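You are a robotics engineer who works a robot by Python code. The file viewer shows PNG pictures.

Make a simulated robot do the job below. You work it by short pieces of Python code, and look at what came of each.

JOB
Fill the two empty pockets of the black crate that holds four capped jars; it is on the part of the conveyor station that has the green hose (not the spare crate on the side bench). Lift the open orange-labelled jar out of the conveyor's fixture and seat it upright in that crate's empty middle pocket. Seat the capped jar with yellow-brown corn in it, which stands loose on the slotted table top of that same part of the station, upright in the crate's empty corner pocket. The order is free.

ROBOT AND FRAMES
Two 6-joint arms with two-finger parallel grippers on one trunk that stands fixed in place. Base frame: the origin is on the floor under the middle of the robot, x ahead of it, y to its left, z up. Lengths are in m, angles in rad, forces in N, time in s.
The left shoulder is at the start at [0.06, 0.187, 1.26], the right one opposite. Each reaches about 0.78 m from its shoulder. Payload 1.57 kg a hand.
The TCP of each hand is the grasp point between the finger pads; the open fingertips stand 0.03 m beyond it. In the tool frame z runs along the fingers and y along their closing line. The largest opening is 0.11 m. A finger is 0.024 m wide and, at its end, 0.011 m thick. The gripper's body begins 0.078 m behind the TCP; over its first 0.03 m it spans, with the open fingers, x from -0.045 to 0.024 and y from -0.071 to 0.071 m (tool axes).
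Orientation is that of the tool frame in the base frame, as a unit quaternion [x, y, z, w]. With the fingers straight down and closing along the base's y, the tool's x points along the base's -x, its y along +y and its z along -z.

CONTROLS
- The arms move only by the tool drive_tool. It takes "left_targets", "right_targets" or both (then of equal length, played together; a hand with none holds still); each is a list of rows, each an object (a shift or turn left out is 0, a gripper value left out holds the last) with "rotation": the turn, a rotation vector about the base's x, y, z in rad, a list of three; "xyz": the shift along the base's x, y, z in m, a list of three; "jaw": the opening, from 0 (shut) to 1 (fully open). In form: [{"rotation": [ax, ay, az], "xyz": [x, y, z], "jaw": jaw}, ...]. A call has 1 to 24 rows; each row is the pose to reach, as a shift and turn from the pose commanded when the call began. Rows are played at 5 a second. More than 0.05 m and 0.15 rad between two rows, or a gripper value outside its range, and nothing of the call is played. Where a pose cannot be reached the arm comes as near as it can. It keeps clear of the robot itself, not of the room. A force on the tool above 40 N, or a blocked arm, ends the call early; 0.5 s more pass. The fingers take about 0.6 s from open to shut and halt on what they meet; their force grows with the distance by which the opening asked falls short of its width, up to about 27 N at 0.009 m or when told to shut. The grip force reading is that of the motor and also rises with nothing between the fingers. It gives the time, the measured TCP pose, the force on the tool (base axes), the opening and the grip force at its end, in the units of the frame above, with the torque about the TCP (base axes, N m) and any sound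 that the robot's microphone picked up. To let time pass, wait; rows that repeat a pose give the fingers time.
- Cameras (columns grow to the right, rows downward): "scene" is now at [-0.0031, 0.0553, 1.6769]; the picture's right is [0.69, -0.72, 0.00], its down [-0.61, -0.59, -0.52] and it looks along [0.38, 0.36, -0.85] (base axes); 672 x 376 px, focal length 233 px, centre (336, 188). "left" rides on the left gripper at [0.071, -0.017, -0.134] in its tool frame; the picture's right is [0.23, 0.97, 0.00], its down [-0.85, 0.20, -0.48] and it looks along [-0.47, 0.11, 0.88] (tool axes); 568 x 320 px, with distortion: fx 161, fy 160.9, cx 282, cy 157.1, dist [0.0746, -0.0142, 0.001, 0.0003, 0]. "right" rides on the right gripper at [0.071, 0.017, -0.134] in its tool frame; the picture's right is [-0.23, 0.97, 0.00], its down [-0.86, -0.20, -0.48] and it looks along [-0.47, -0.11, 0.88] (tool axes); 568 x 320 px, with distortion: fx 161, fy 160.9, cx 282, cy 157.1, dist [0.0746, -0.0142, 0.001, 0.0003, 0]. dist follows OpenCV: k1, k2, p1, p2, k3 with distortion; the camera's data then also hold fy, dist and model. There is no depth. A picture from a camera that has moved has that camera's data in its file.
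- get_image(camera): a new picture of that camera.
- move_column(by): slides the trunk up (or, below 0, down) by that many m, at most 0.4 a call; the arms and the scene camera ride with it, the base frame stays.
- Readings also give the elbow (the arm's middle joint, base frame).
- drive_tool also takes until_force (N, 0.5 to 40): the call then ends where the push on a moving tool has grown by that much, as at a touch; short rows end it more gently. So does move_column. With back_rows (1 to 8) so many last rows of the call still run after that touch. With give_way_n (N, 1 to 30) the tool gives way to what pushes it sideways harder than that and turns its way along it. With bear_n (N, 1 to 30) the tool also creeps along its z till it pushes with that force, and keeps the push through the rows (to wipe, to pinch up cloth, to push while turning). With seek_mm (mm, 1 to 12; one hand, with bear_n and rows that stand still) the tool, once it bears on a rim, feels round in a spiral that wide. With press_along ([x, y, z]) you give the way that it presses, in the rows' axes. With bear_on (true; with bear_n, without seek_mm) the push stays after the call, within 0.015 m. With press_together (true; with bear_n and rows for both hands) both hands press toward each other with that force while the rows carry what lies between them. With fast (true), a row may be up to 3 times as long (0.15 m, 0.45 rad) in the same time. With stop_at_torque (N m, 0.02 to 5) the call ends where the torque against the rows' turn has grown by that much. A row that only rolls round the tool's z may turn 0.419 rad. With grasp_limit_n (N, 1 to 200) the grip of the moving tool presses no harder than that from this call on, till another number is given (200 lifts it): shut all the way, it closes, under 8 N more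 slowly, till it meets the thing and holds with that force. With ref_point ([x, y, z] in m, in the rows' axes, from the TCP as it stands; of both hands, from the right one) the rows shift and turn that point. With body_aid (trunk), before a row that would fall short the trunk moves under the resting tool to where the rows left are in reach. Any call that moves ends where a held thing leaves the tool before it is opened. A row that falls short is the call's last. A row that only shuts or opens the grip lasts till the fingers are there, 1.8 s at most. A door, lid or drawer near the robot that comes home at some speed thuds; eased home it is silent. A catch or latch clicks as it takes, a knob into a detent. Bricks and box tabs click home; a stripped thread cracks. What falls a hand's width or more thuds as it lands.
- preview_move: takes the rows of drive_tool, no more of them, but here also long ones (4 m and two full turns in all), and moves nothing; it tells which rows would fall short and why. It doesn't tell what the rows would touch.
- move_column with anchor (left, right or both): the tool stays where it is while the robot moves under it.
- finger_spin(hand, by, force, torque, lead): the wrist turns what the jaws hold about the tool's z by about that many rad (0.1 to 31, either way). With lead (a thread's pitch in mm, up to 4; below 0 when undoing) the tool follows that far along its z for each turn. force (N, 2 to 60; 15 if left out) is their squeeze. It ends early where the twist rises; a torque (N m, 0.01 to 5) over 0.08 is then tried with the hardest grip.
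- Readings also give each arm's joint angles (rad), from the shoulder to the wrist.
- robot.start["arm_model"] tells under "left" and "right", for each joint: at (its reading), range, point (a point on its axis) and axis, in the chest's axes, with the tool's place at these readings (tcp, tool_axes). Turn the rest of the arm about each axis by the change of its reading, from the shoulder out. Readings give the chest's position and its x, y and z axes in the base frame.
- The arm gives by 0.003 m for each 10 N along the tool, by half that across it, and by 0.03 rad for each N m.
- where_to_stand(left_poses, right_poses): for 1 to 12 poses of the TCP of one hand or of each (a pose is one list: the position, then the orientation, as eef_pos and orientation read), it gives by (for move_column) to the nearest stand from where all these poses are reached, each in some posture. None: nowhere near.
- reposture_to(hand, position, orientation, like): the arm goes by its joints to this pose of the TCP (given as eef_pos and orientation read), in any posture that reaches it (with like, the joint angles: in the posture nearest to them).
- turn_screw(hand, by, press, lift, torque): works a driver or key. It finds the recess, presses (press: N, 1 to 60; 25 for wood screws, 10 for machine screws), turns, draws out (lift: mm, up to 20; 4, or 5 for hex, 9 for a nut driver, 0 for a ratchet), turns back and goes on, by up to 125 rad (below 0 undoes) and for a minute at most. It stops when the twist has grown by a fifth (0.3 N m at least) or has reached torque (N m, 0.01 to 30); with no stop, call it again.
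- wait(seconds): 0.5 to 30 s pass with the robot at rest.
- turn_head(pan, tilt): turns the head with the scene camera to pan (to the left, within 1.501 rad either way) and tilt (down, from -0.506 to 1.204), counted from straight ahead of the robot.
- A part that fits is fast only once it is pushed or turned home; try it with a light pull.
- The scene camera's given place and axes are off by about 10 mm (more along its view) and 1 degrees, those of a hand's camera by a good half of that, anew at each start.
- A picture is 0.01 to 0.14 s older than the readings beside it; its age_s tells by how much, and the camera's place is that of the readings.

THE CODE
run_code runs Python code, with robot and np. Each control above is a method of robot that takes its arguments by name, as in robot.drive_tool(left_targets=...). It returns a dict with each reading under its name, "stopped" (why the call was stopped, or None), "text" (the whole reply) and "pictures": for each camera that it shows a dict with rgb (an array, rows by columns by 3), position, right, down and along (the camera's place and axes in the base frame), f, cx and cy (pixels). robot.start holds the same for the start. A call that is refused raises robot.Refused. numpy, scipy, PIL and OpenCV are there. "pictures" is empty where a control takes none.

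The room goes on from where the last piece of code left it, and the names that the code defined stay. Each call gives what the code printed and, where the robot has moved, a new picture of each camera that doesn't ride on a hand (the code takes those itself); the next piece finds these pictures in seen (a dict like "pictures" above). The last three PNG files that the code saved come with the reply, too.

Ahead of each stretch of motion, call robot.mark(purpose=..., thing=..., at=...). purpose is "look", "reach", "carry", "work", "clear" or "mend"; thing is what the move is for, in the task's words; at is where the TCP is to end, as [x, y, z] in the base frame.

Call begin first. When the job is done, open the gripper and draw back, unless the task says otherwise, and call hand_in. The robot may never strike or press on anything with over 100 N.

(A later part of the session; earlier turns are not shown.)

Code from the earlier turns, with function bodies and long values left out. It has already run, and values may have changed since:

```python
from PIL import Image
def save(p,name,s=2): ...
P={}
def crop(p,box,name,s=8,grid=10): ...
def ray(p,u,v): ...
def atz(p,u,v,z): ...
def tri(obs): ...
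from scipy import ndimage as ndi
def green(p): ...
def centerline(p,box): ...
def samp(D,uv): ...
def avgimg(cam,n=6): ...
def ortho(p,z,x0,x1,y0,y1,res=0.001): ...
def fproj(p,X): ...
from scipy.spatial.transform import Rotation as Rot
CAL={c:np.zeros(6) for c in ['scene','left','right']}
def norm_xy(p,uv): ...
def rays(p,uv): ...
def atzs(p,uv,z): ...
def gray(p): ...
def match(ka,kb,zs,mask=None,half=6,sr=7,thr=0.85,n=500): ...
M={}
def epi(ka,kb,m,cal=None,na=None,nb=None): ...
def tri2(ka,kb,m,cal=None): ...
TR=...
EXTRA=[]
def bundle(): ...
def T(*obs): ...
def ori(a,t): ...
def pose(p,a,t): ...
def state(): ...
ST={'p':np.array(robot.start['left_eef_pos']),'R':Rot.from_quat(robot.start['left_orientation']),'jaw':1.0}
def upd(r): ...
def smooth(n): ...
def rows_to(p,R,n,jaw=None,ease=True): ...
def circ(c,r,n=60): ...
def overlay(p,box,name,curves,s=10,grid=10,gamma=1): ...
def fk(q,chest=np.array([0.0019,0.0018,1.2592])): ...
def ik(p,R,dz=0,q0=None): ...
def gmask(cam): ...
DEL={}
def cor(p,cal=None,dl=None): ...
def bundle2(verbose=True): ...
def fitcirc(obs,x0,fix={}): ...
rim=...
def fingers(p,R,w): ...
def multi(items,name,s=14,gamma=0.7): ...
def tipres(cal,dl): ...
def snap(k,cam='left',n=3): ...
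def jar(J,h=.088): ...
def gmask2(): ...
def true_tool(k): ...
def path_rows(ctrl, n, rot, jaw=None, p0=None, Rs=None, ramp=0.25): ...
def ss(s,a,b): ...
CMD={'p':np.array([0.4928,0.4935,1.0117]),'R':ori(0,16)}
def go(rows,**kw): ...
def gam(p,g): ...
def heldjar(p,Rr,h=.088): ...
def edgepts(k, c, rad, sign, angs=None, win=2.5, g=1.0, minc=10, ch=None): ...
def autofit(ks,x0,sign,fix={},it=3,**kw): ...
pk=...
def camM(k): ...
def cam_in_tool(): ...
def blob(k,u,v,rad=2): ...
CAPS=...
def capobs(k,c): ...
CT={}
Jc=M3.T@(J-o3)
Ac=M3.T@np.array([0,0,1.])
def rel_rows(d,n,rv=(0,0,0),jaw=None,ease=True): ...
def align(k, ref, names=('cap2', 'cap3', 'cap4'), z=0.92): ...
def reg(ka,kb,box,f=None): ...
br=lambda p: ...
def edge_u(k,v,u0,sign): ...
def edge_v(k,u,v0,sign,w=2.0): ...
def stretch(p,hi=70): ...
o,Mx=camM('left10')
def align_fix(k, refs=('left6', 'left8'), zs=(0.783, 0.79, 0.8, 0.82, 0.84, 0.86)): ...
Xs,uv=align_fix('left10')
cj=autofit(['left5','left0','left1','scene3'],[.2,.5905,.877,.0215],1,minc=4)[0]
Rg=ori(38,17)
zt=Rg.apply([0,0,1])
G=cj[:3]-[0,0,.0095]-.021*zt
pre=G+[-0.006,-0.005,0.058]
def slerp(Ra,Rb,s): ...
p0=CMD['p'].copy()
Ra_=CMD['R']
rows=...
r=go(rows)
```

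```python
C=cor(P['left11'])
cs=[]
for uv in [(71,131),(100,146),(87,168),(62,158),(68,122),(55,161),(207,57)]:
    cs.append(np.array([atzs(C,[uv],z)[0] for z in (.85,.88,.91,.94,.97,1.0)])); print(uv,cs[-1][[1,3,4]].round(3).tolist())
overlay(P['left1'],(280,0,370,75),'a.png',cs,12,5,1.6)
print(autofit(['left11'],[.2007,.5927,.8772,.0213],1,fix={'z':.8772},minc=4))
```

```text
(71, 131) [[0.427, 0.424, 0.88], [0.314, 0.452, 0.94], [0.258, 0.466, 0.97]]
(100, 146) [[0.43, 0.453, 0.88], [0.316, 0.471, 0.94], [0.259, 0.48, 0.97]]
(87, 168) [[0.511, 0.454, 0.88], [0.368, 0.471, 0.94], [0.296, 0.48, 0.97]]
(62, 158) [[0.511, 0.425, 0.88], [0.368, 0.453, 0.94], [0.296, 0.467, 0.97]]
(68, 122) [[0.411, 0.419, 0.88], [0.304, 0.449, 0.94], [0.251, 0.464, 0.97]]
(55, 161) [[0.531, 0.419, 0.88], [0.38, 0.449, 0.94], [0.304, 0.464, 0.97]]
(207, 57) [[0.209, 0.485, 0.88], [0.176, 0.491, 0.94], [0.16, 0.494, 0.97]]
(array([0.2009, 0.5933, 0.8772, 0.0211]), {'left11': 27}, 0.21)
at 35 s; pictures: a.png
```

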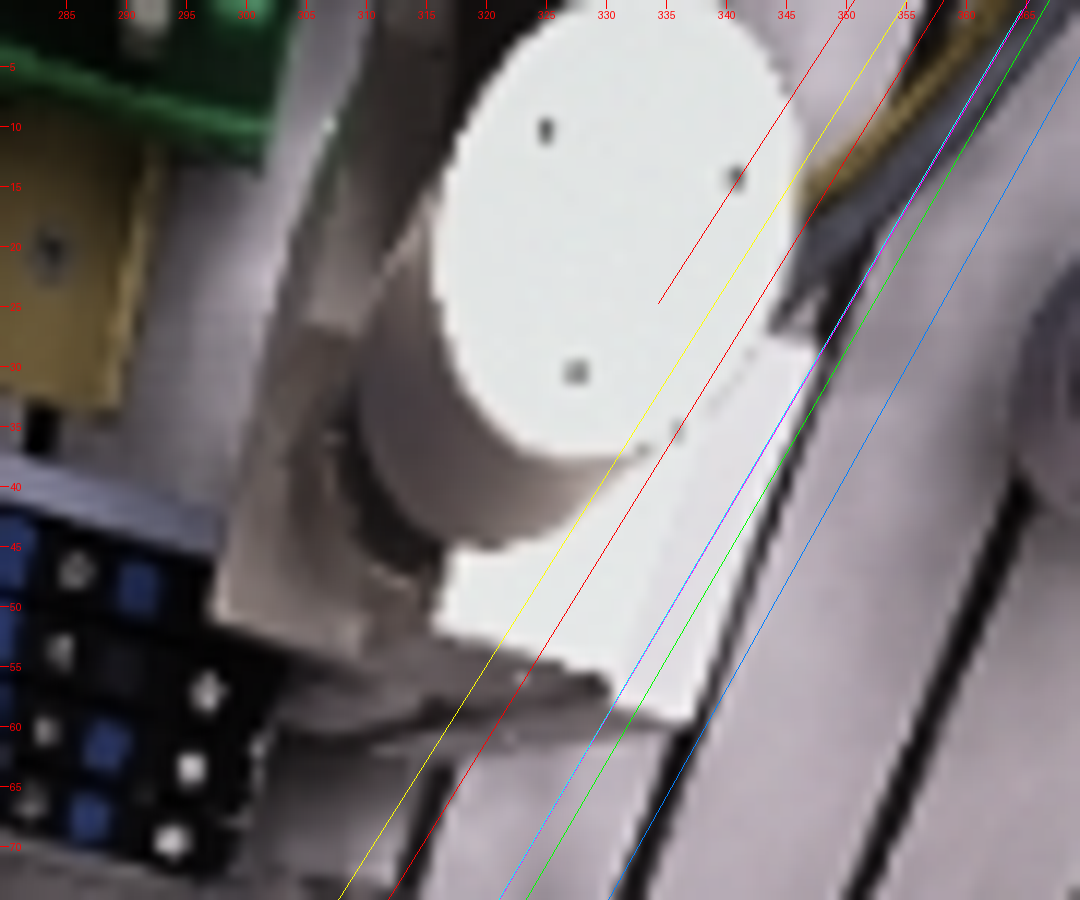

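```python
def tcp_cam(k):
    o,Mx=camM(k); ot,Mt=cam_in_tool(); Rm=Mx@Mt.T; return o-Rm@ot,Rot.from_matrix(Rm)
tp,tR=tcp_cam('left11'); Gc=np.array([.2006,.5931,.8772])-[0,0,.0095]-.021*zt; d=Gc-tp; print(tp,d)
r=go(rel_rows(d,5,jaw=0.6))
snap('left12',n=8)
x=autofit(['left12'],[.2003,.5927,.8772,.0213],1,fix={'z':.8772},minc=4); tp,tR=tcp_cam('left12'); jt=tR.inv().apply(x[0][:3]-tp); print(x,'jar top in tool',jt)
overlay(P['left12'],(225,80,350,190),'a.png',[circ(x[0][:3],.0213),circ(x[0][:3]-[0,0,.094],.0233)],9,5)
if r['stopped'] is None and abs(jt[1])<0.002:
    r=go([{'jaw':0.0,'xyz':(tR.apply([0,jt[1],0])).tolist()}] if abs(jt[1])>0.001 else [{'jaw':0.0}],grasp_limit_n=24)
    snap('left13',n=8)
    overlay(P['left13'],(225,80,350,190),'b.png',[circ(x[0][:3],.0213),circ(x[0][:3]-[0,0,.094],.0233)],9,5)
```

```text
[0.1893 0.5823 0.9436] [ 0.0065  0.007  -0.0558]
{'stopped': None, 't': 36.1, 'left_eef_pos': [0.1952, 0.588, 0.8895], 'left_orientation': [-0.321, 0.935, 0.048, 0.14], 'left_force': [-0.5, -0.9, -0.2], 'left_ft_torque': [0.0, 0.03, -0.03], 'left_width': 0.0652, 'left_grasp_force': 0.0, 'left_joint angles': [1.353, 0.794, 0.0, 1.908, 0.756, 0.278, -1.405], 'left_elbow': [0.1102, 0.408, 1.3359], "left joints allow a turn about the tool's z of": [1.571, -4.363], 'chest position': [0.001, 0.002, 1.16]}
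meas-cmd [-0.     -0.002  -0.0005] [ 0.0002 -0.0005 -0.0018]
(array([0.2022, 0.5948, 0.8772, 0.0216]), {'left12': 18}, 0.13) jar top in tool [-0.0044 -0.0008  0.0136]
{'stopped': None, 't': 37.4, 'left_eef_pos': [0.1956, 0.5884, 0.8884], 'left_orientation': [-0.323, 0.934, 0.048, 0.143], 'left_force': [-0.7, 0.3, 0.8], 'left_mean force': [-0.11, 0.0, 0.19], 'left_ft_torque': [-0.02, 0.03, 0.01], 'left_width': 0.0426, 'left_grasp_force': 23.4, 'left_joint angles': [1.356, 0.794, 0.0, 1.915, 0.787, 0.278, -1.438], 'left_elbow': [0.1066, 0.4096, 1.3375], "left joints allow a turn about the tool's z of": [1.571, -4.363], 'chest position': [0.0009, 0.002, 1.16]}
meas-cmd [ 0.0004 -0.0016 -0.0016] [ 0.0017 -0.0066  0.0023]
at 37 s; pictures: scene, a.png, b.png
```

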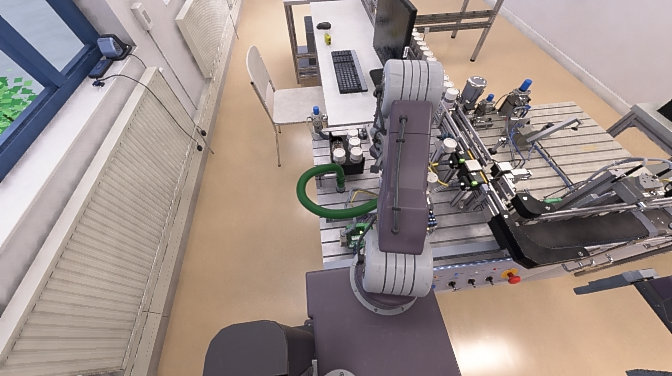

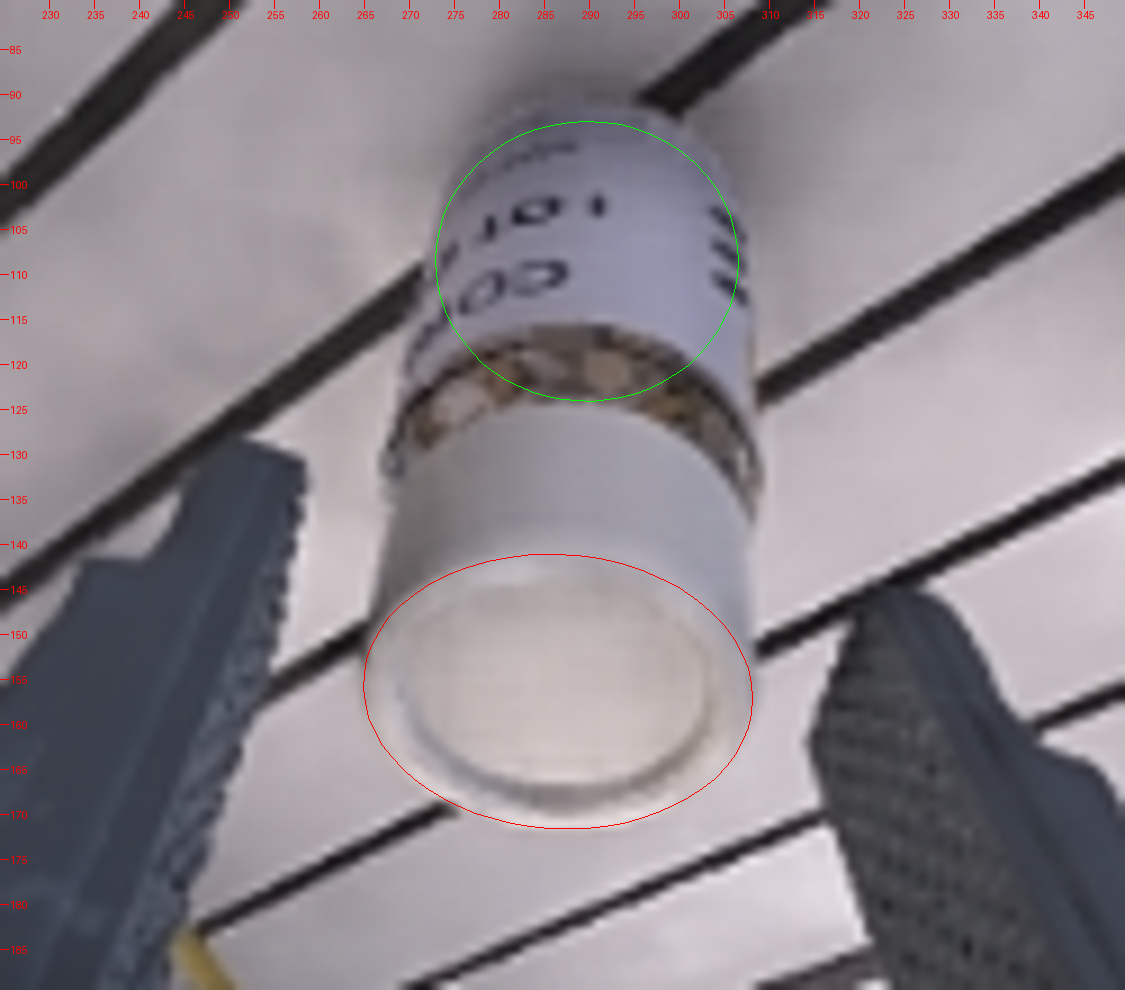

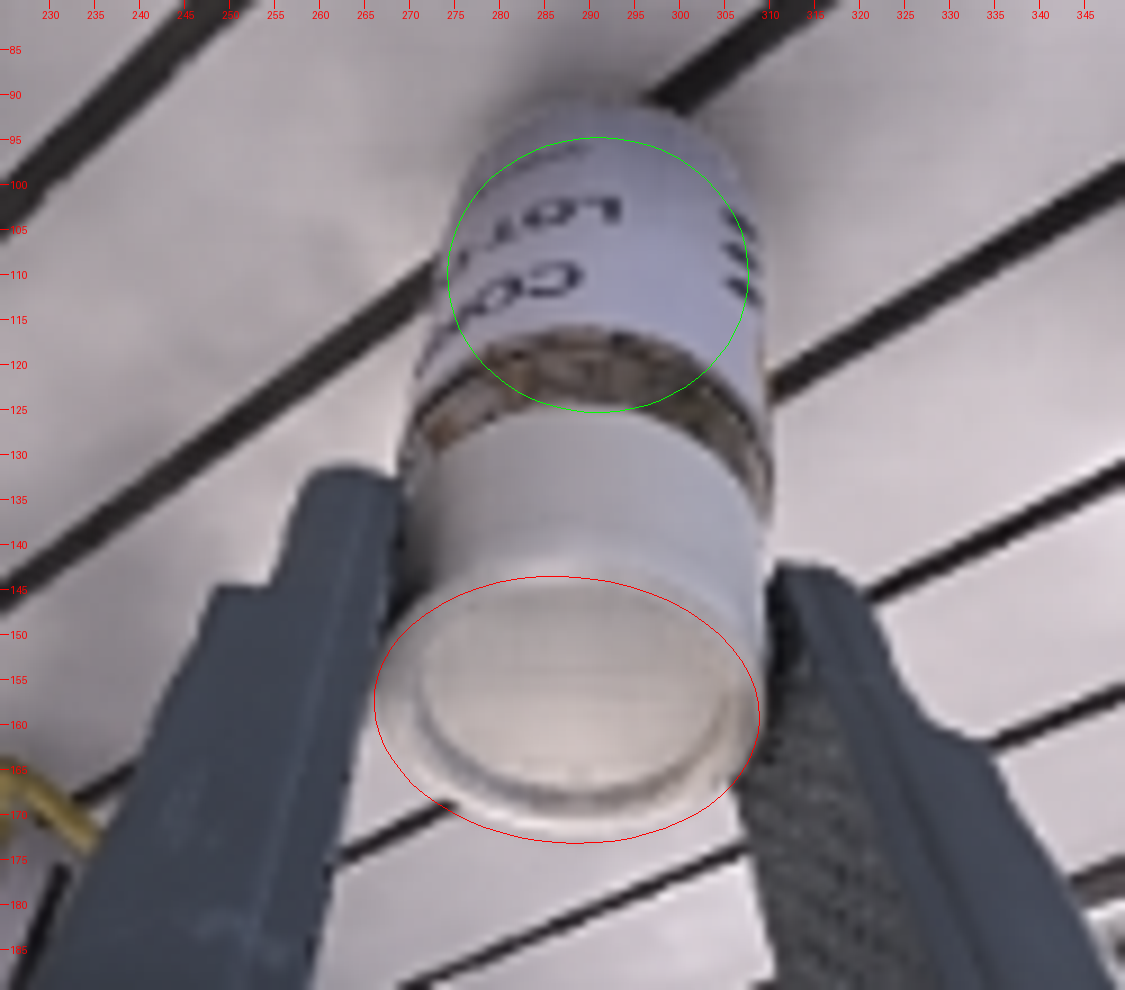

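```python
def slotscan(k,z,xs,y0=0.5,y1=0.95):
    C=cor(P[k]); G=gray(P[k]); ys=np.arange(y0,y1,.0002); prof=[]
    for x_ in xs:
        uv=fproj(C,np.c_[np.full_like(ys,x_),ys,np.full_like(ys,z)]); prof.append(ndi.map_coordinates(G,[uv[:,1],uv[:,0]],order=1,cval=0))
    p=ndi.gaussian_filter1d(np.mean(prof,0),6); from scipy.signal import find_peaks
    i,_=find_peaks(-p,prominence=40); return ys[i]
for k in ['left0','left1','left5','left6','left11','left12','left13']: print(k,slotscan(k,.782,[.25,.255,.26],.5,.8))
ims=[ortho(cor(P[k]),0.782,0.0,0.42,0.48,0.98,0.001) for k in ['left0','left1','left5','left6','left11','left12']]
Image.fromarray(np.vstack([np.hstack(ims[:3]),np.hstack(ims[3:])])).save('a.png')
save(P['left13'],'b.png')
```

```text
left0 [0.5294 0.5792 0.6286 0.6782 0.7278 0.7784]
left1 [0.5314 0.5788 0.6284 0.6778 0.7274 0.7776]
left5 [0.6308 0.6802 0.7296 0.7786]
left6 [0.6804 0.7294 0.7784]
left11 [0.5318 0.5806 0.6698 0.6798 0.727 ]
left12 [0.5324 0.581  0.6162 0.695  0.728 ]
left13 [0.5298 0.5788 0.6048]
at 37 s; pictures: a.png, b.png
```

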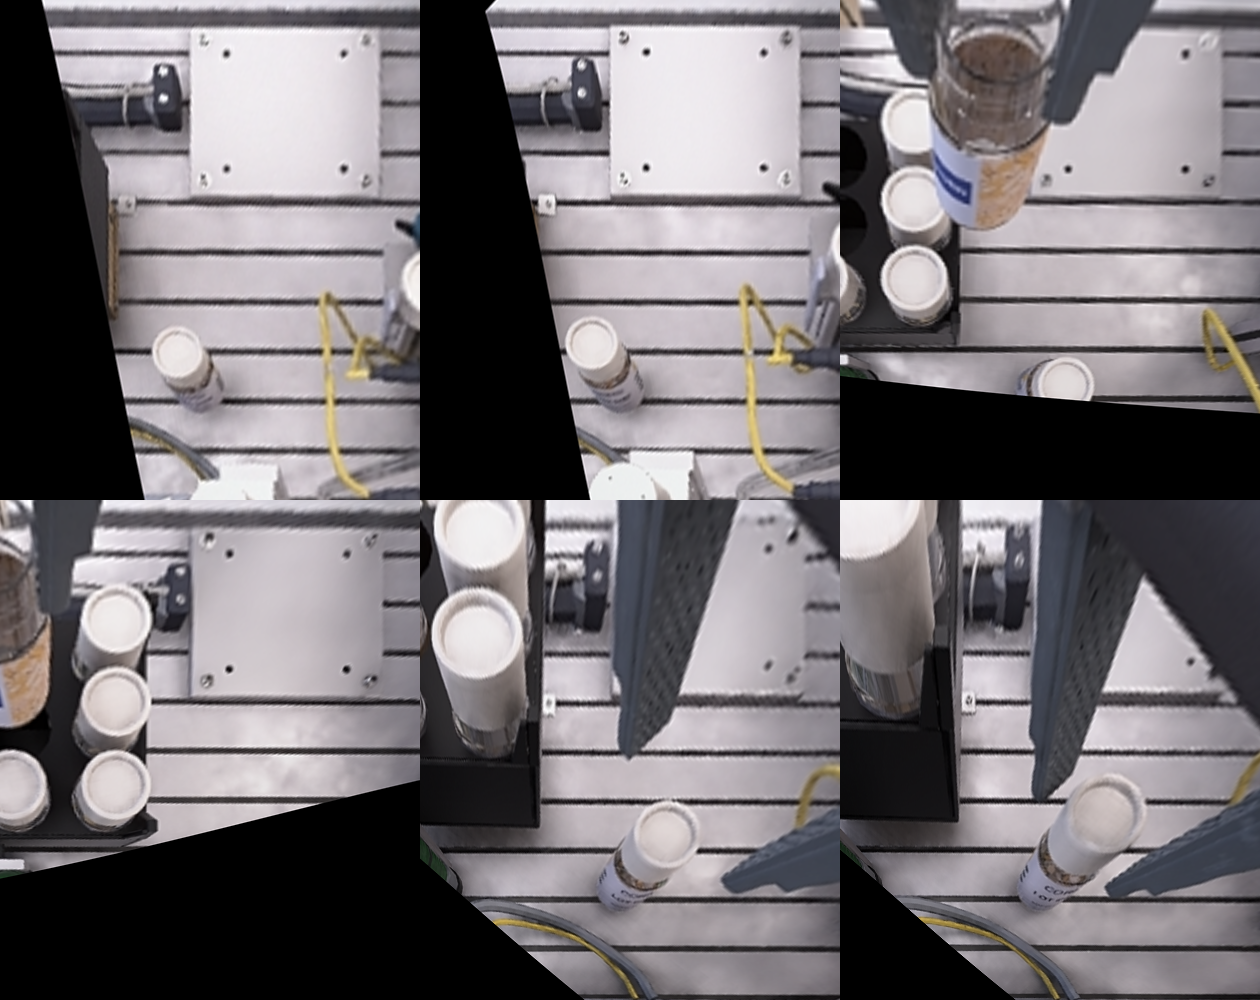

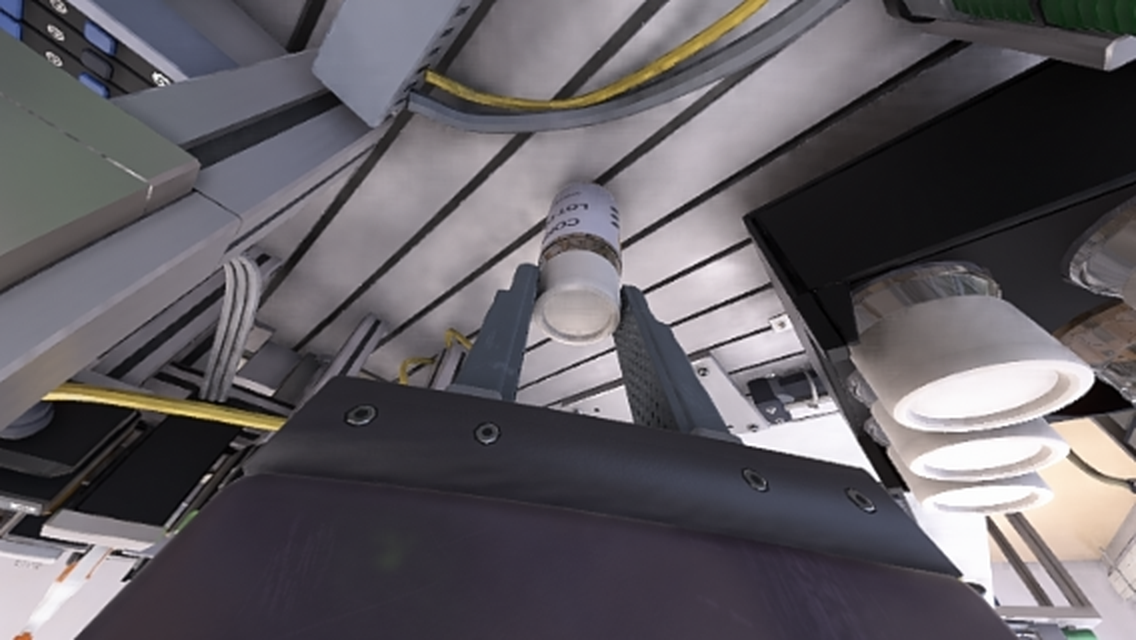

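```python
def slotpts(k,mask):
    C=cor(P[k]); G=ndi.spline_filter(gray(P[k])); out=[]
    for i in range(-2,7):
        for x_ in np.arange(-0.06,0.42,0.012):
            ys=0.5292+i*0.0497+np.arange(-.012,.012,.0002); uv=fproj(C,np.c_[np.full_like(ys,x_),ys,np.full_like(ys,.781)])
            if uv.min()<2 or uv[:,0].max()>565 or uv[:,1].max()>315 or not mask[uv[:,1].astype(int),uv[:,0].astype(int)].all(): continue
            if np.hypot(*norm_xy(C,uv[60])[0])>1.3 or (np.array([x_,ys[60],.781])-C['position'])@C['along']<0.1: continue
            p=ndi.map_coordinates(G,[uv[:,1],uv[:,0]],order=3,prefilter=False); a,b=p[:12].mean(),p[-12:].mean()
            if min(a,b)<90 or abs(a-b)>18 or p[:15].std()>7 or p[-15:].std()>7 or p.min()>0.55*min(a,b): continue
            w=np.clip(np.linspace(a,b,len(p))*.85-p,0,None); c=(w@np.arange(len(p)))/w.sum(); sdv=np.sqrt(w@(np.arange(len(p))-c)**2/w.sum())
            if abs(c-60)>25 or sdv>13: continue
            out.append((i,np.interp(c,np.arange(len(p)),uv[:,0]),np.interp(c,np.arange(len(p)),uv[:,1])))
    return np.array(out)
SL={}
for k in ['left0','left1','left5','left6','left7','left8','left9','left10','left11','left12','left13']:
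    s=slotpts(k,gmask('left') if k in('left0','left1') else gmask2()&gmask('left')); C=cor(P[k])
    X=atzs(C,s[:,1:],.781); w=1/np.hypot(atzs(C,s[:,1:]+[1,0],.781)[:,1]-X[:,1],atzs(C,s[:,1:]+[0,1],.781)[:,1]-X[:,1])
    SL[k]=(s[:,0],np.c_[norm_xy(C,s[:,1:]),np.ones(len(s))],w); print(k,len(s),end='; ')
SP={}
def slotres(cal,dl):
    A=[];b=[]
    for k,(i,h,w) in SL.items():
        C=cor(P[k],cal,dl); d=h@np.array([C['right'],C['down'],C['along']]); X=C['position']+d*((.781-C['position'][2])/d[:,2:])
        A.append(np.c_[np.ones(len(i)),i,X[:,0],-d[:,1]/d[:,2]]*w[:,None]); b.append(X[:,1]*w)
    A=np.vstack(A);b=np.concatenate(b); x=np.linalg.lstsq(A,b,rcond=None)[0]; r_=(A@x-b); SP['x']=x;SP['r']=r_
    r_=r_/0.25; return np.sign(r_)*np.sqrt(2*np.log1p(r_*r_/2))
EXTRA[:]=[tipres,slotres]
def capobs2(k,c):
    x,n,s=autofit([k],[*c,.0213],1,fix={'z':c[2]},minc=3,it=4); print(k,x,n,s); return (k,*fproj(cor(P[k]),x[:3])[0])
CT['corn']=[capobs2(k,[.1996,.5918,.8772]) for k in ['left0','left1','left5','scene3','scene1']]+[capobs2('left11',[.2009,.5933,.8772]),capobs2('left12',[.2022,.5948,.8772])]
TR.append(CT['corn'])
for k in ['left7','left8','left9','left10']:
    for t in TR[:3]:
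        u=fproj(cor(P[k]),T(*t)[0])[0]; t.append(blob(k,*u,rad=3))
    if k!='left10':
        for n in ('cap2','cap3','cap4'): CT[n].append(capobs2(k,T(*CT[n])[0]))
for n,c in [('cap1b',[.091,.765,.92]),('cap2b',[.0905,.714,.92]),('cap3b',[.0895,.6625,.92]),('cap4b',[.025,.6635,.92])]:
    CT[n]=[capobs2(k,np.array(c)+([.002,0,0] if k=='left10' else 0)) for k in ['left10','scene9']+(['left11'] if n!='cap4b' else [])]
zs=np.arange(0.78,0.96,0.02)
for a,b in [('left11','left12'),('left12','left13'),('left11','left13'),('left9','left10'),('left7','left10')]:
    M[a,b]=match(a,b,zs,mask=gmask2()&gmask('left')&(np.arange(568)[None,:]<(205 if b=='left10' else 480)).astype(np.uint8)*255,sr=5,thr=0.9); print(a,b,len(M[a,b]))
print(np.median(M['left12','left13'][:,2:4]-M['left12','left13'][:,:2],0)); del M['left12','left13']
```

```text
left0 100; left1 87; left5 68; left6 56; left7 51; left8 49; left9 51; left10 18; left11 24; left12 22; left13 23; left0 [0.1997 0.5915 0.8772 0.0213] {'left0': 34} 0.1
left1 [0.1995 0.5917 0.8772 0.0212] {'left1': 36} 0.08
left5 [0.1995 0.592  0.8772 0.0212] {'left5': 22} 0.1
scene3 [0.2001 0.5935 0.8772 0.0221] {'scene3': 32} 0.16
scene1 [0.1996 0.5921 0.8772 0.0215] {'scene1': 32} 0.16
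left11 [0.2009 0.5933 0.8772 0.0211] {'left11': 29} 0.23
left12 [0.2022 0.5947 0.8772 0.0215] {'left12': 17} 0.1
left7 [0.0891 0.7112 0.9203 0.0212] {'left7': 33} 0.14
left7 [0.0888 0.66   0.9204 0.0211] {'left7': 31} 0.15
left7 [0.025  0.6598 0.9213 0.0211] {'left7': 32} 0.13
left8 [0.0891 0.7113 0.9202 0.0212] {'left8': 30} 0.09
left8 [0.0888 0.66   0.9204 0.0211] {'left8': 32} 0.14
left8 [0.0249 0.6598 0.9214 0.0212] {'left8': 31} 0.16
left9 [0.0891 0.7112 0.9202 0.0212] {'left9': 30} 0.1
left9 [0.0889 0.66   0.9204 0.0211] {'left9': 31} 0.13
left9 [0.0249 0.6598 0.9215 0.0211] {'left9': 31} 0.15
left10 [0.0935 0.7612 0.92   0.0168] {'left10': 28} 0.44
scene9 [0.0922 0.7647 0.92   0.0219] {'scene9': 25} 0.19
left11 [0.0932 0.7622 0.92   0.0162] {'left11': 24} 0.15
left10 [0.093  0.7143 0.92   0.0214] {'left10': 32} 0.13
scene9 [0.0918 0.7138 0.92   0.0222] {'scene9': 35} 0.17
left11 [0.0915 0.716  0.92   0.0214] {'left11': 32} 0.13
left10 [0.0917 0.6623 0.92   0.0214] {'left10': 35} 0.13
scene9 [0.0901 0.6621 0.92   0.0214] {'scene9': 34} 0.14
left11 [0.0903 0.6643 0.92   0.0214] {'left11': 34} 0.1
left10 [0.0264 0.6641 0.92   0.0214] {'left10': 22} 0.15
scene9 [0.0258 0.6643 0.92   0.0225] {'scene9': 34} 0.16
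left11 left12 26
left12 left13 74
left11 left13 27
left9 left10 22
left7 left10 18
[1.2138 0.1444]
at 37 s; pictures: none, as the robot has not moved
```

```python
for n in ('cap2b','cap3b','cap4b'): TR.append(CT[n])
tracks,XX=bundle2()
slotres(CAL,DEL);print(SP['x'],np.median(abs(SP['r'])))
for n in CT: print(n,T(*CT[n]))
for t in TR[:3]: print(T(*t)[0])
print('mid',fitcirc(pk,[.026,.71,.8814,.024])[0])
print('corner',autofit(['left5','scene3','scene0'],[.0253,.7616,.8814,.024],-1,g=.5,minc=5))
o3,M3=camM('left3'); J=fitcirc({k:rim[k] for k in ('left2','left3')},[.495,.494,1.0,.02])[0][:3]; print(J,M3.T@(J-o3)-Jc)
for k in ['left8','left9','left10']:
    o,Mx=camM(k); print(k,'rim',o+Mx@Jc,'bottom',o+Mx@(Jc-.088*Ac))
cj=T(*CT['corn'])[0]
cs=[circ(cj,.0213),circ([cj[0],cj[1],.781+SP['x'][3]],.0235),circ(cj-[0,0,.027],.0215),circ(cj-[0,0,.036],.0235)]
overlay(P['left12'],(255,80,325,180),'a.png',cs,11,5);overlay(P['left13'],(255,80,325,180),'b.png',cs,11,5);overlay(P['left1'],(350,0,420,60),'c.png',cs,12,5)
```

```text
scene [ 0.0107 -0.0125  0.0131  0.004  -0.0003  0.0129] +- [0.0011 0.001  0.0013 0.0008 0.001  0.0009]
left [ 0.     -0.0053  0.0011 -0.0053 -0.0041  0.0066] +- [0.001  0.001  0.0009 0.0003 0.0004 0.0006]
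right [-0.0079  0.0093  0.0168 -0.0003 -0.0013 -0.0116] +- [0.0016 0.0017 0.0014 0.0007 0.0007 0.0009]
left0 166 0.06 [-0.0019  0.0001 -0.0007 -0.0003  0.0013  0.0007]
left1 182 0.07 [-0.0016 -0.0001  0.0009 -0.0003  0.0016  0.0011]
left10 36 0.05 [ 0.0004  0.0011 -0.0012  0.0011  0.0007  0.0005]
left11 30 0.07 [ 0.0022 -0.0003 -0.0008 -0.0002  0.0003 -0.0009]
left12 20 0.08 [-0.0001 -0.0021 -0.002   0.     -0.0013 -0.0007]
left13 19 0.14 [-0.0014  0.001   0.0021 -0.0001 -0.0001  0.0005]
left2 197 0.07 [-0.0005  0.0001  0.0005  0.0006  0.0006  0.0002]
left3 152 0.06 [ 0.0001  0.0002 -0.      0.0005 -0.0007 -0.0006]
left5 61 0.06 [ 0.0005  0.0003  0.0002 -0.0007 -0.0001 -0.001 ]
left6 60 0.04 [ 0.0008  0.0007 -0.0008  0.0001 -0.0013 -0.0001]
left7 21 0.06 [ 0.0001 -0.0004 -0.0003 -0.0007  0.0001  0.    ]
left8 6 0.03 [ 0.001  -0.0004  0.0016  0.0003 -0.0006  0.0004]
left9 21 0.05 [ 0.0002 -0.0004  0.0005 -0.0006 -0.0008 -0.0001]
right0 161 0.08 [-0.0003  0.0004  0.0007  0.0006  0.0005 -0.0004]
right1 116 0.06 [-0.     -0.      0.0001 -0.0007 -0.0006  0.0001]
scene0 180 0.04 [-0.0012  0.0005 -0.0002  0.0006  0.      0.0002]
scene1 282 0.03 [ 0.0001 -0.0001 -0.0001 -0.0002  0.0002 -0.0001]
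scene2 137 0.02 [ 0.0001 -0.0005  0.0003  0.     -0.0002 -0.0002]
scene3 31 0.07 [ 0.0001 -0.     -0.     -0.0001 -0.      0.0004]
scene4 46 0.09 [ 0.0005  0.0001  0.0002 -0.0001  0.0001  0.    ]
scene5 32 0.11 [ 0.0003  0.0001  0.0002 -0.0001  0.     -0.0001]
scene9 3 0.03 [ 0.0002 -0.0003 -0.0001 -0.0001 -0.0001 -0.    ]
[ 0.5312  0.0501 -0.002  -0.0044] 0.055069776684149474
cap1 (array([0.0886, 0.7579, 0.9259]), [array([0.2, 0.1]), array([ 0.1, -0.2]), array([0.2, 0.2]), array([-0., -0.])])
cap2 (array([0.0896, 0.7103, 0.9213]), [array([-0.2, -0.1]), array([-0.1,  0. ]), array([-0.1,  0. ]), array([-0.1,  0. ]), array([ 0.1, -0.1]), array([-0., -0.]), array([ 0.1, -0. ]), array([-0., -0.])])
cap3 (array([0.0894, 0.6593, 0.9214]), [array([-0. , -0.1]), array([-0.1,  0. ]), array([-0.,  0.]), array([-0.1,  0. ]), array([0.1, 0.1]), array([-0.1,  0. ]), array([-0.,  0.]), array([-0.1, -0. ])])
cap4 (array([0.0256, 0.659 , 0.9224]), [array([-0. , -0.1]), array([-0.1, -0.1]), array([ 0. , -0.1]), array([-0.1,  0.1]), array([ 0., -0.]), array([-0.1,  0.1]), array([-0.1,  0. ]), array([-0.1, -0.1])])
corn (array([0.1997, 0.5912, 0.879 ]), [array([ 0.2, -0.1]), array([ 0.2, -0. ]), array([-0.1, -0. ]), array([0. , 0.2]), array([ 0.1, -0. ]), array([-0., -0.]), array([0.1, 0. ])])
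cap1b (array([0.0927, 0.7658, 0.9181]), [array([0.5, 0.8]), array([0. , 0.2]), array([-0.6,  0.2])])
cap2b (array([0.0913, 0.7125, 0.9218]), [array([-0.1, -0. ]), array([-0.1,  0. ]), array([-0.1,  0.1])])
cap3b (array([0.0899, 0.6613, 0.9218]), [array([ 0. , -0.1]), array([ 0. , -0.1]), array([-0. , -0.2])])
cap4b (array([0.0257, 0.6628, 0.9222]), [array([0. , 0.1]), array([0., 0.])])
[0.2266 0.8074 0.7884]
[0.3421 0.8071 0.7883]
[0.3422 0.9202 0.7892]
mid [0.0255 0.7101 0.8824 0.0241]
corner (array([0.026 , 0.7596, 0.885 , 0.0236]), {'left5': 32, 'scene3': 26, 'scene0': 31}, 0.21)
[0.4969 0.493  0.9983] [-0.      0.     -0.0001]
left8 rim [0.0266 0.7101 0.9717] bottom [0.026  0.7102 0.8837]
left9 rim [0.0265 0.7092 0.9712] bottom [0.026  0.7098 0.8832]
left10 rim [0.0289 0.7106 0.9145] bottom [0.0274 0.7131 0.8266]
at 37 s; pictures: a.png, b.png, c.png
```

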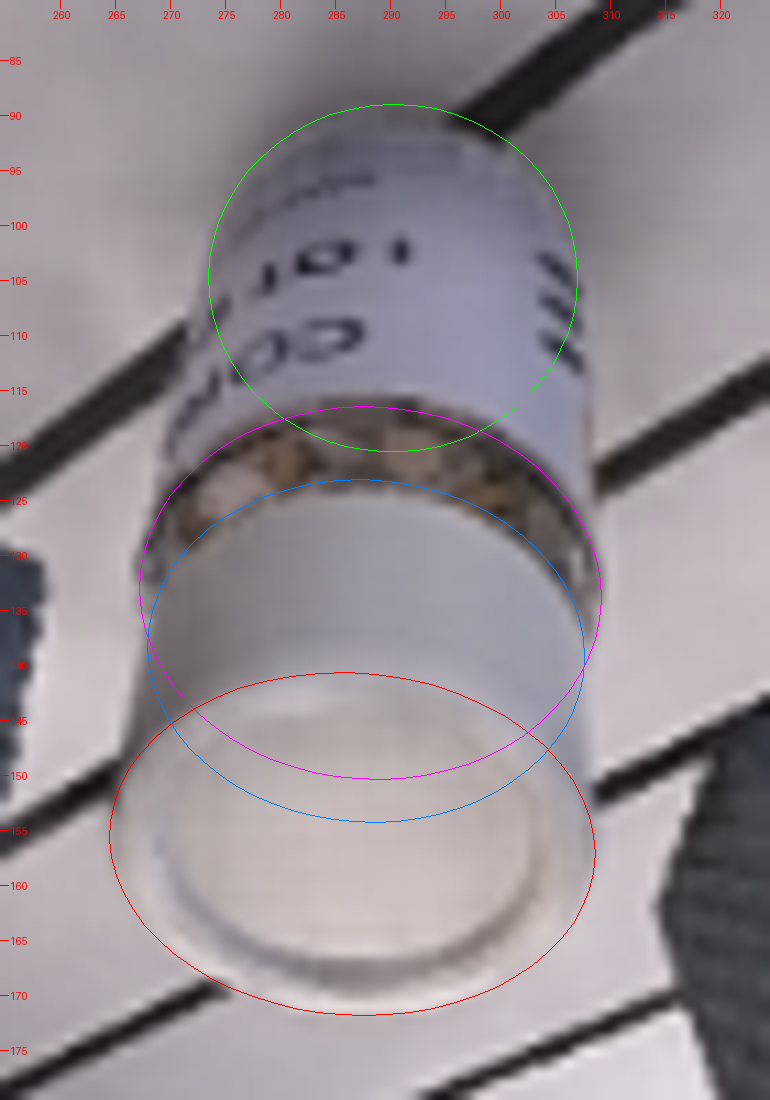

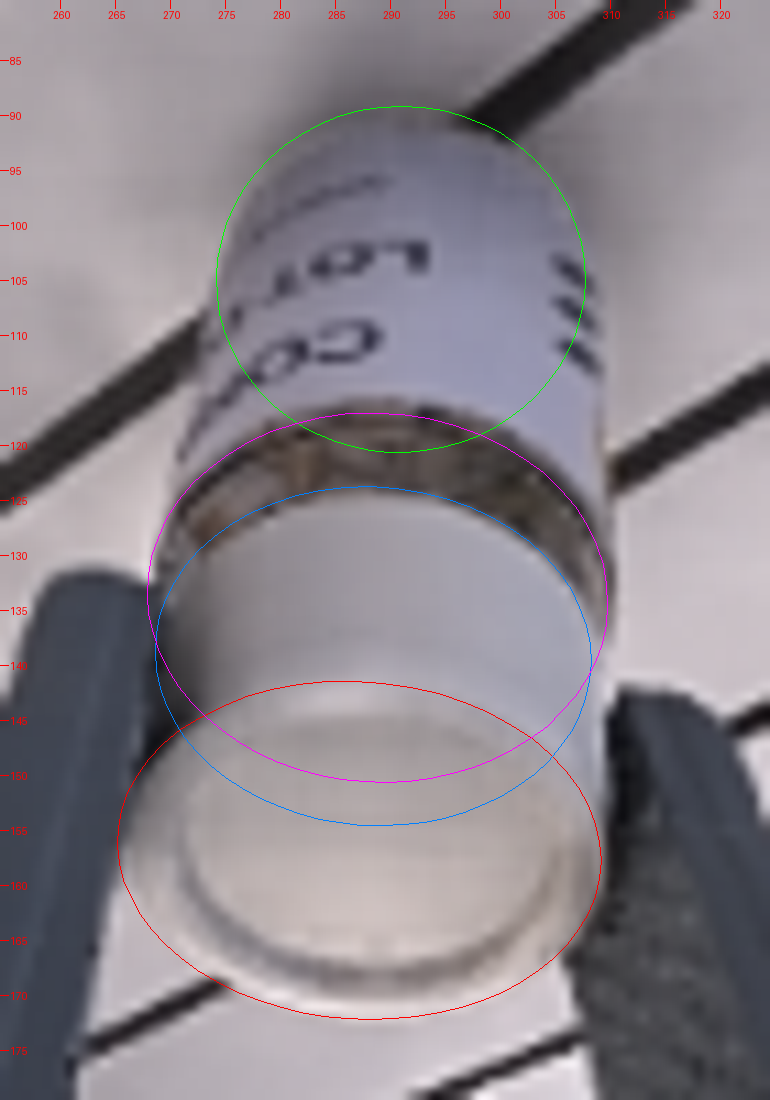

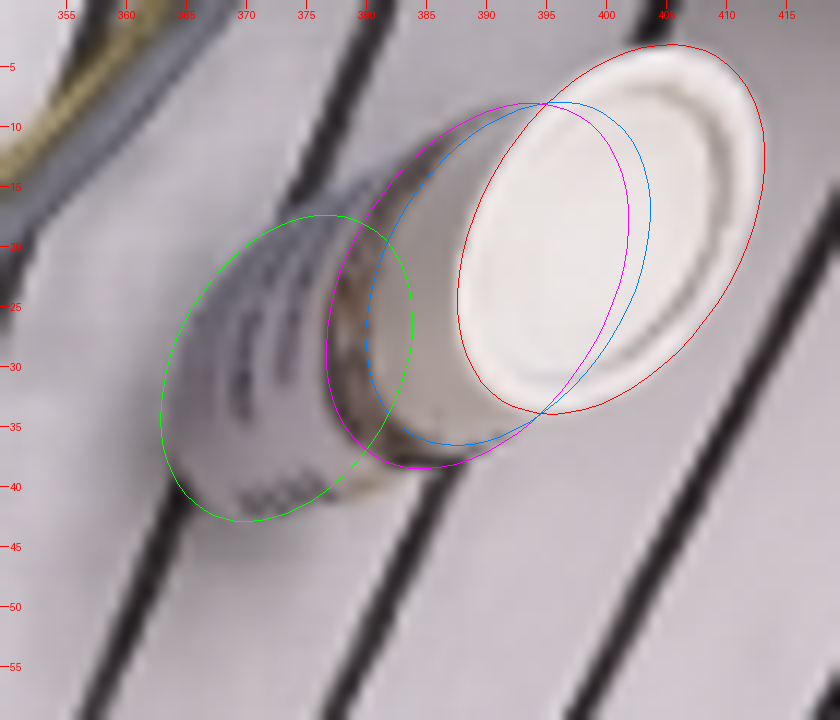

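```python
print(reg('left12','left13',(276,96,300,114)),reg('left12','left13',(270,146,306,170)))
o12,M12=camM('left12'); o13,M13=camM('left13')
Jc2=M12.T@(cj-o12); Ac2=M12.T@np.array([0,0,1.]); print(Jc2,Ac2,M13.T@(cj-o13),M13.T@np.array([0,0,1.]))
p0=CMD['p'].copy()
rows=path_rows([p0+[0,0,.06],p0+[0,0,.175],[.125,.685,1.065]],14,lambda s:ori(38+30*ss(s,.25,1),17),p0=p0,Rs=CMD['R'],ramp=.4)
print(np.array([x['xyz'] for x in rows])+p0)
robot.mark(purpose='carry',thing='capped jar with corn',at=[0.028,0.757,0.933])
r=go(rows)
snap('left14',n=14);snap('scene10','scene',6)
save(P['left14'],'a.png');crop(gam(P['left14'],.5),(255,30,405,180),'b.png',8,5);crop(P['scene10'],(290,80,440,230),'c.png',6)
```

```text
(array([1.4723, 0.3396]), np.float64(4.568176004166102)) (array([0.4455, 0.3446]), np.float64(7.680509188481245))
[0.0042 0.0006 0.1563] [-0.0701  0.7083 -0.7025] [0.0048 0.0012 0.1568] [-0.0737  0.7126 -0.6977]
len 0.263 max step [0.026 0.087]
[[0.1952 0.59   0.8937]
 [0.1952 0.59   0.9045]
 [0.1952 0.59   0.9216]
 [0.1952 0.59   0.9436]
 [0.1952 0.59   0.9688]
 [0.1952 0.59   0.9952]
 [0.194  0.5916 1.0215]
 [0.1851 0.6037 1.0428]
 [0.1713 0.6224 1.055 ]
 [0.1567 0.6421 1.0611]
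 [0.1438 0.6596 1.0638]
 [0.1336 0.6733 1.0648]
 [0.1272 0.682  1.065 ]
 [0.125  0.685  1.065 ]]
{'stopped': None, 't': 40.7, 'left_eef_pos': [0.1238, 0.6838, 1.0629], 'left_orientation': [-0.552, 0.82, 0.083, 0.127], 'left_force': [-0.1, -0.2, -1.2], 'left_ft_torque': [-0.03, 0.0, -0.04], 'left_width': 0.0426, 'left_grasp_force': 23.7, 'left_joint angles': [1.487, 0.593, 0.0, 1.438, 0.127, 0.819, -0.375], 'left_elbow': [0.0741, 0.3721, 1.3754], "left joints allow a turn about the tool's z of": [2.618, -3.316], 'chest position': [0.0009, 0.0023, 1.16]}
meas-cmd [-0.0012 -0.0012 -0.0021] [ 0.0057 -0.0067 -0.0025]
at 41 s; pictures: scene, a.png, b.png, c.png
```

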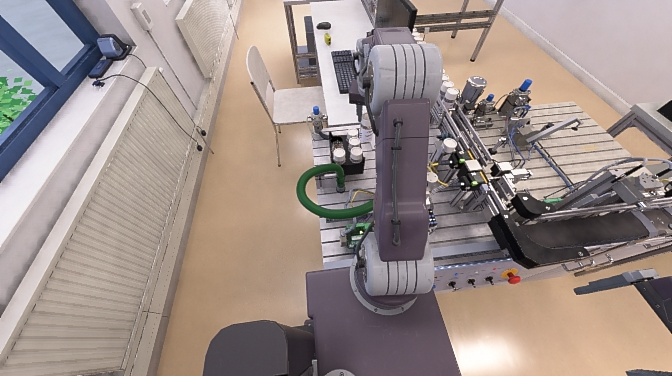

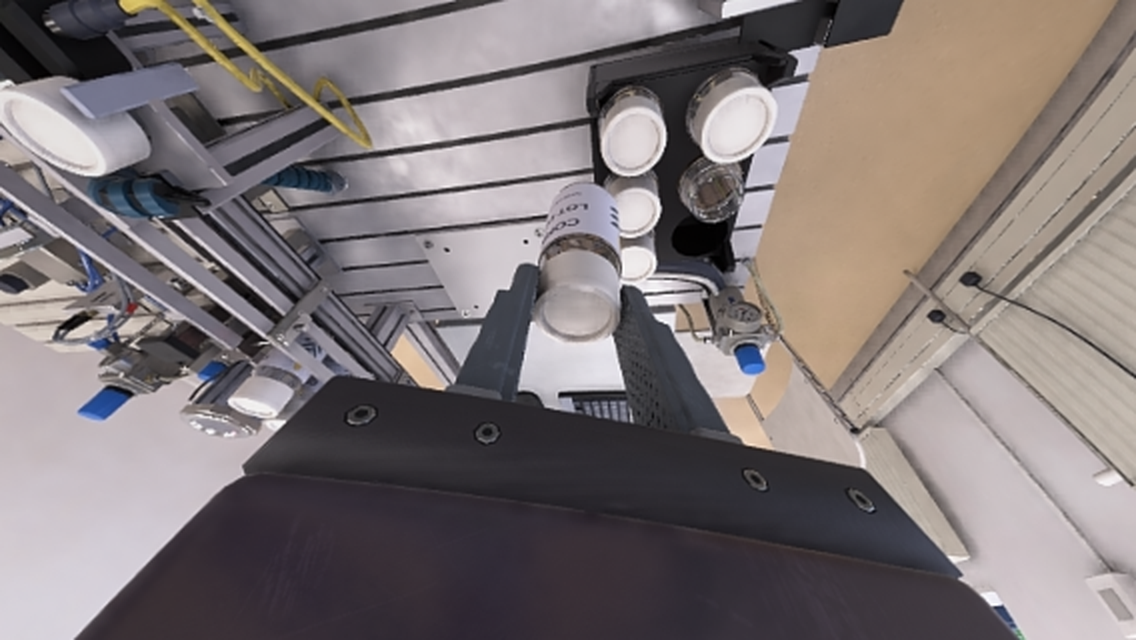

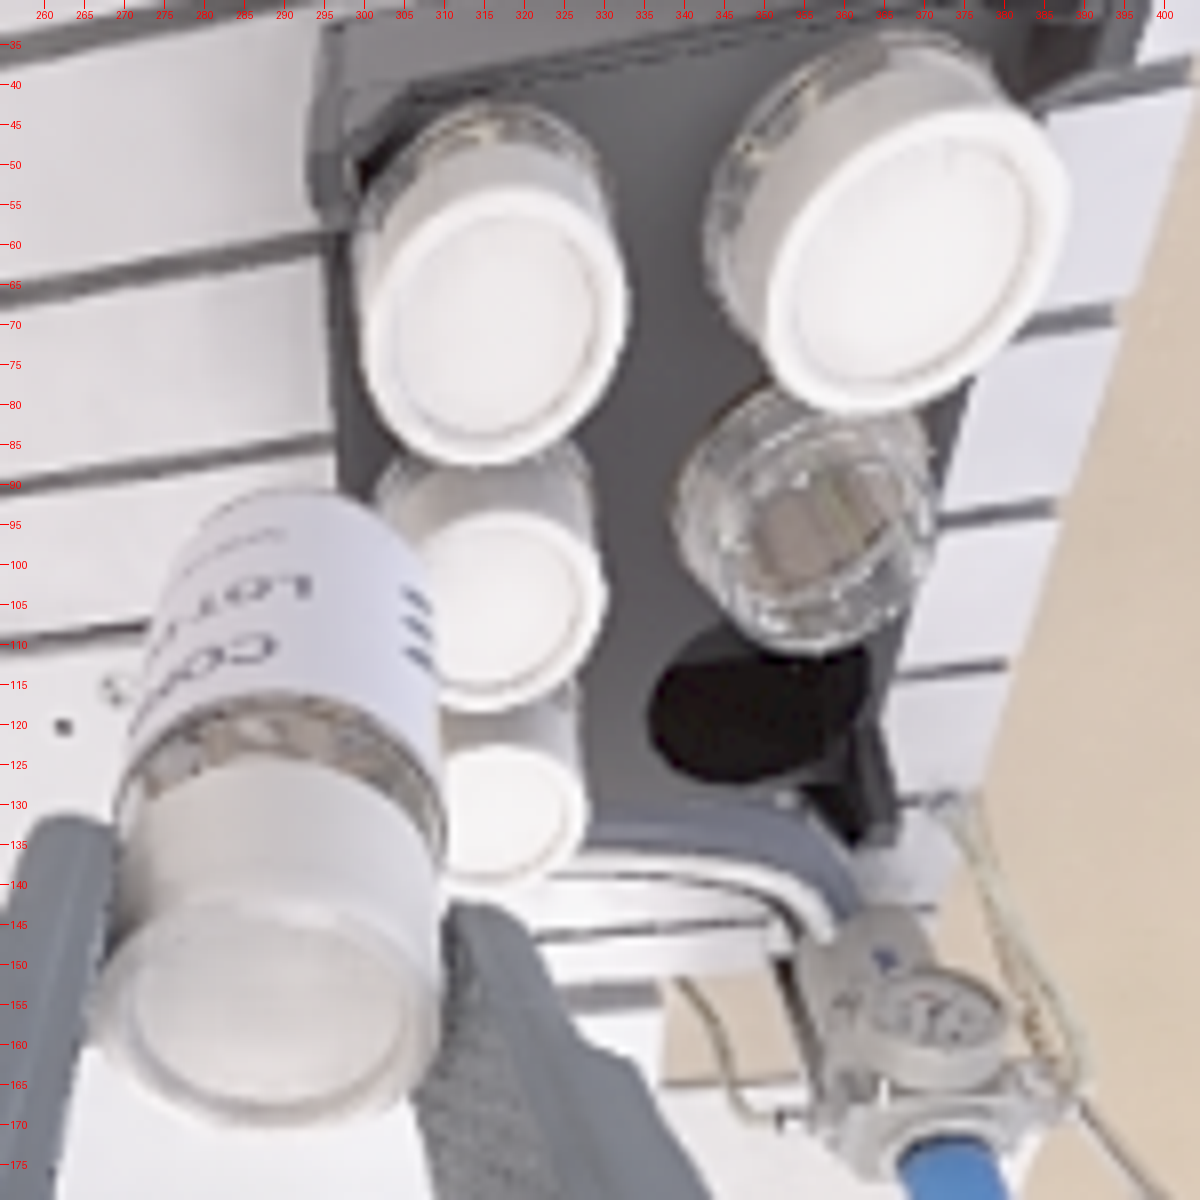

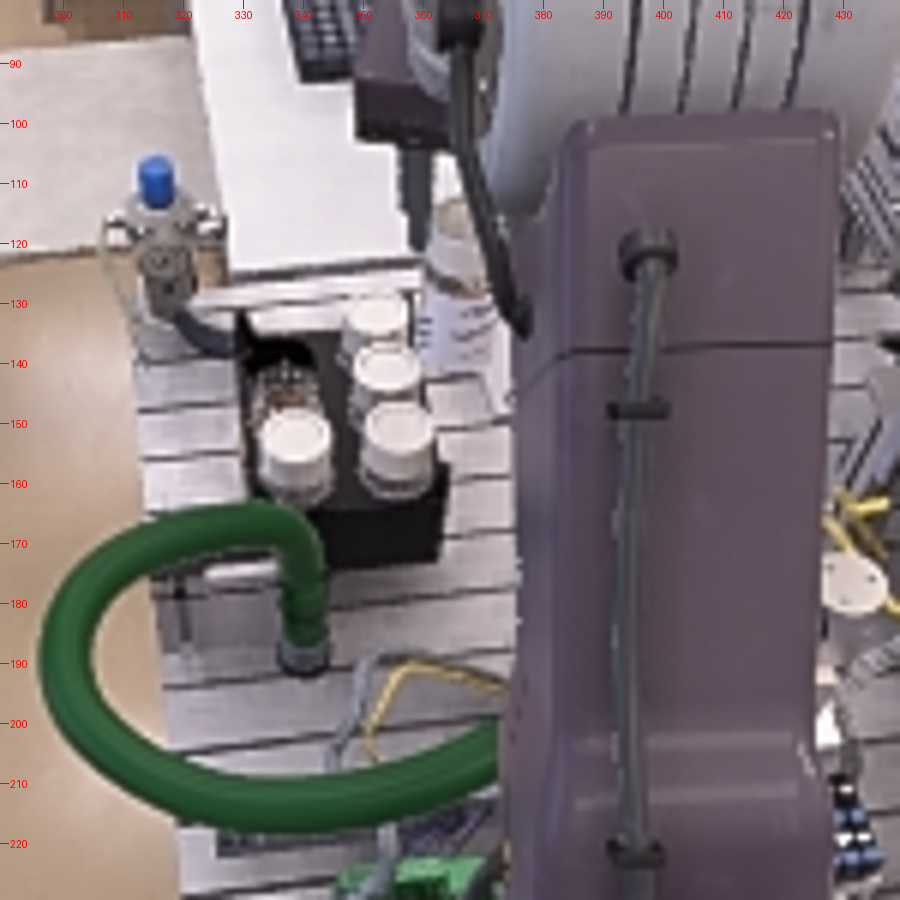

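```python
def addpic(k,caps=('cap2b','cap3b','cap4b'),holes=(0,1,2),rad=2):
    s=slotpts(k,gmask2()&gmask('left')); C=cor(P[k])
    if len(s):
        X=atzs(C,s[:,1:],.781); w=1/np.hypot(atzs(C,s[:,1:]+[1,0],.781)[:,1]-X[:,1],atzs(C,s[:,1:]+[0,1],.781)[:,1]-X[:,1])
        SL[k]=(s[:,0],np.c_[norm_xy(C,s[:,1:]),np.ones(len(s))],w)
    for i in holes:
        u=fproj(C,T(*TR[i])[0])[0]; TR[i].append(blob(k,*u,rad=rad)); print(u,TR[i][-1])
    for n in caps: CT[n].append(capobs2(k,T(*CT[n])[0]))
addpic('left14')
tracks,XX=bundle2(False)
ZT=.883
def pocket(k,c,angs,z=None,r=None):
    x=np.array([c[0],c[1],z or ZT,.0242])
    for it in range(3):
        e=edgepts(k,x[:3],x[3],-1,angs=angs,win=2 if it==0 else 1.3,g=.7,minc=2.5); fx={'z':x[2]}
        if r: fx['r']=r
        x,res=fitcirc({k:e},x,fx); e=e[abs(res)<.45]; x,res=fitcirc({k:e},x,fx)
    return x,len(e),round(float(res.std()),2)
print('before',pocket('left5',[.0257,.761],np.arange(0,360,5)),pocket('left5',[.0257,.761],np.r_[np.arange(-60,100,5),np.arange(175,205,5)]))
print('now',pocket('left14',[.0284,.765],np.r_[np.arange(-60,100,5),np.arange(175,205,5)]))
for n in ('cap2b','cap3b','cap4b'): print(n,T(*CT[n]))
print('tab',T(('left14',364.3,133.3),('left11',550,176),('scene9',329.5,131.8)))
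print('slip',reg('left13','left14',(278,98,300,114)),reg('left12','left14',(278,98,300,114)),reg('left12','left14',(270,150,304,170)),reg('left12','left14',(272,115,304,130)))
cj=T(*CT['corn'])[0];o12,M12=camM('left12'); Jc2=M12.T@(cj-o12); Ac2=M12.T@np.array([0,0,1.])
def campts(k,Xc):
    o,Mx=camM(k); return o+np.atleast_2d(Xc)@Mx.T
def cyl(Jc,Ac,spec):
    e1=np.cross(Ac,[1,0,0]);e1/=np.linalg.norm(e1);e2=np.cross(Ac,e1);a=np.linspace(0,2*np.pi,60)[:,None]
    return [Jc-Ac*d+rr*(np.cos(a)*e1+np.sin(a)*e2) for d,rr in spec]
spec=[(0,.0211),(.026,.0214),(.037,.0235),(.098,.0235)]
overlay(P['left14'],(255,80,325,180),'a.png',[campts('left14',c) for c in cyl(Jc2+[.0014,.0003,0],Ac2,spec)],11,5)
```

```text
[262.8189 120.7875] ('left14', np.float64(262.4429223744292), np.float64(120.41552511415524))
[223.3965 124.7094] ('left14', np.float64(222.7886056971514), np.float64(124.50074962518741))
[237.9032 153.4323] ('left14', np.float64(237.44380121502053), np.float64(153.0964785618081))
left14 [0.0917 0.711  0.9218 0.021 ] {'left14': 28} 0.15
left14 [0.0908 0.6602 0.9218 0.0212] {'left14': 32} 0.13
left14 [0.0267 0.6616 0.9222 0.0211] {'left14': 33} 0.13
scene [ 0.0108 -0.0123  0.013   0.004  -0.0002  0.0131] +- [0.0011 0.001  0.0013 0.0008 0.001  0.0009]
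left [-0.0001 -0.0054  0.0011 -0.0052 -0.0041  0.0065] +- [0.001  0.0009 0.0009 0.0003 0.0004 0.0006]
right [-0.008   0.0094  0.0169 -0.0003 -0.0013 -0.0116] +- [0.0016 0.0017 0.0014 0.0007 0.0007 0.0009]
before (array([0.0256, 0.7608, 0.883 , 0.0242]), 70, 0.13) (array([0.0256, 0.7607, 0.883 , 0.0242]), 38, 0.12)
now (array([0.0281, 0.764 , 0.883 , 0.0244]), 38, 0.12)
cap2b (array([0.091 , 0.7119, 0.9222]), [array([-0.1, -0. ]), array([-0.1,  0. ]), array([0.1, 0.1]), array([-0.1,  0. ])])
cap3b (array([0.0898, 0.6611, 0.9219]), [array([-0. , -0.1]), array([ 0. , -0.1]), array([-0.1, -0.2]), array([ 0.1, -0. ])])
cap4b (array([0.0256, 0.6626, 0.9224]), [array([0. , 0.1]), array([0., 0.]), array([0., 0.])])
tab (array([0.0044, 0.7856, 0.9093]), [array([0.2, 0.1]), array([-0.3,  0.2]), array([0. , 0.1])])
slip (array([-0.0256,  0.0421]), np.float64(5.232071034579222)) (array([1.4297, 0.3984]), np.float64(5.796900696816933)) (array([1.1784, 0.4715]), np.float64(8.359733644328477)) (array([1.1913, 0.4563]), np.float64(10.731306158347364))
at 41 s; pictures: a.png
```

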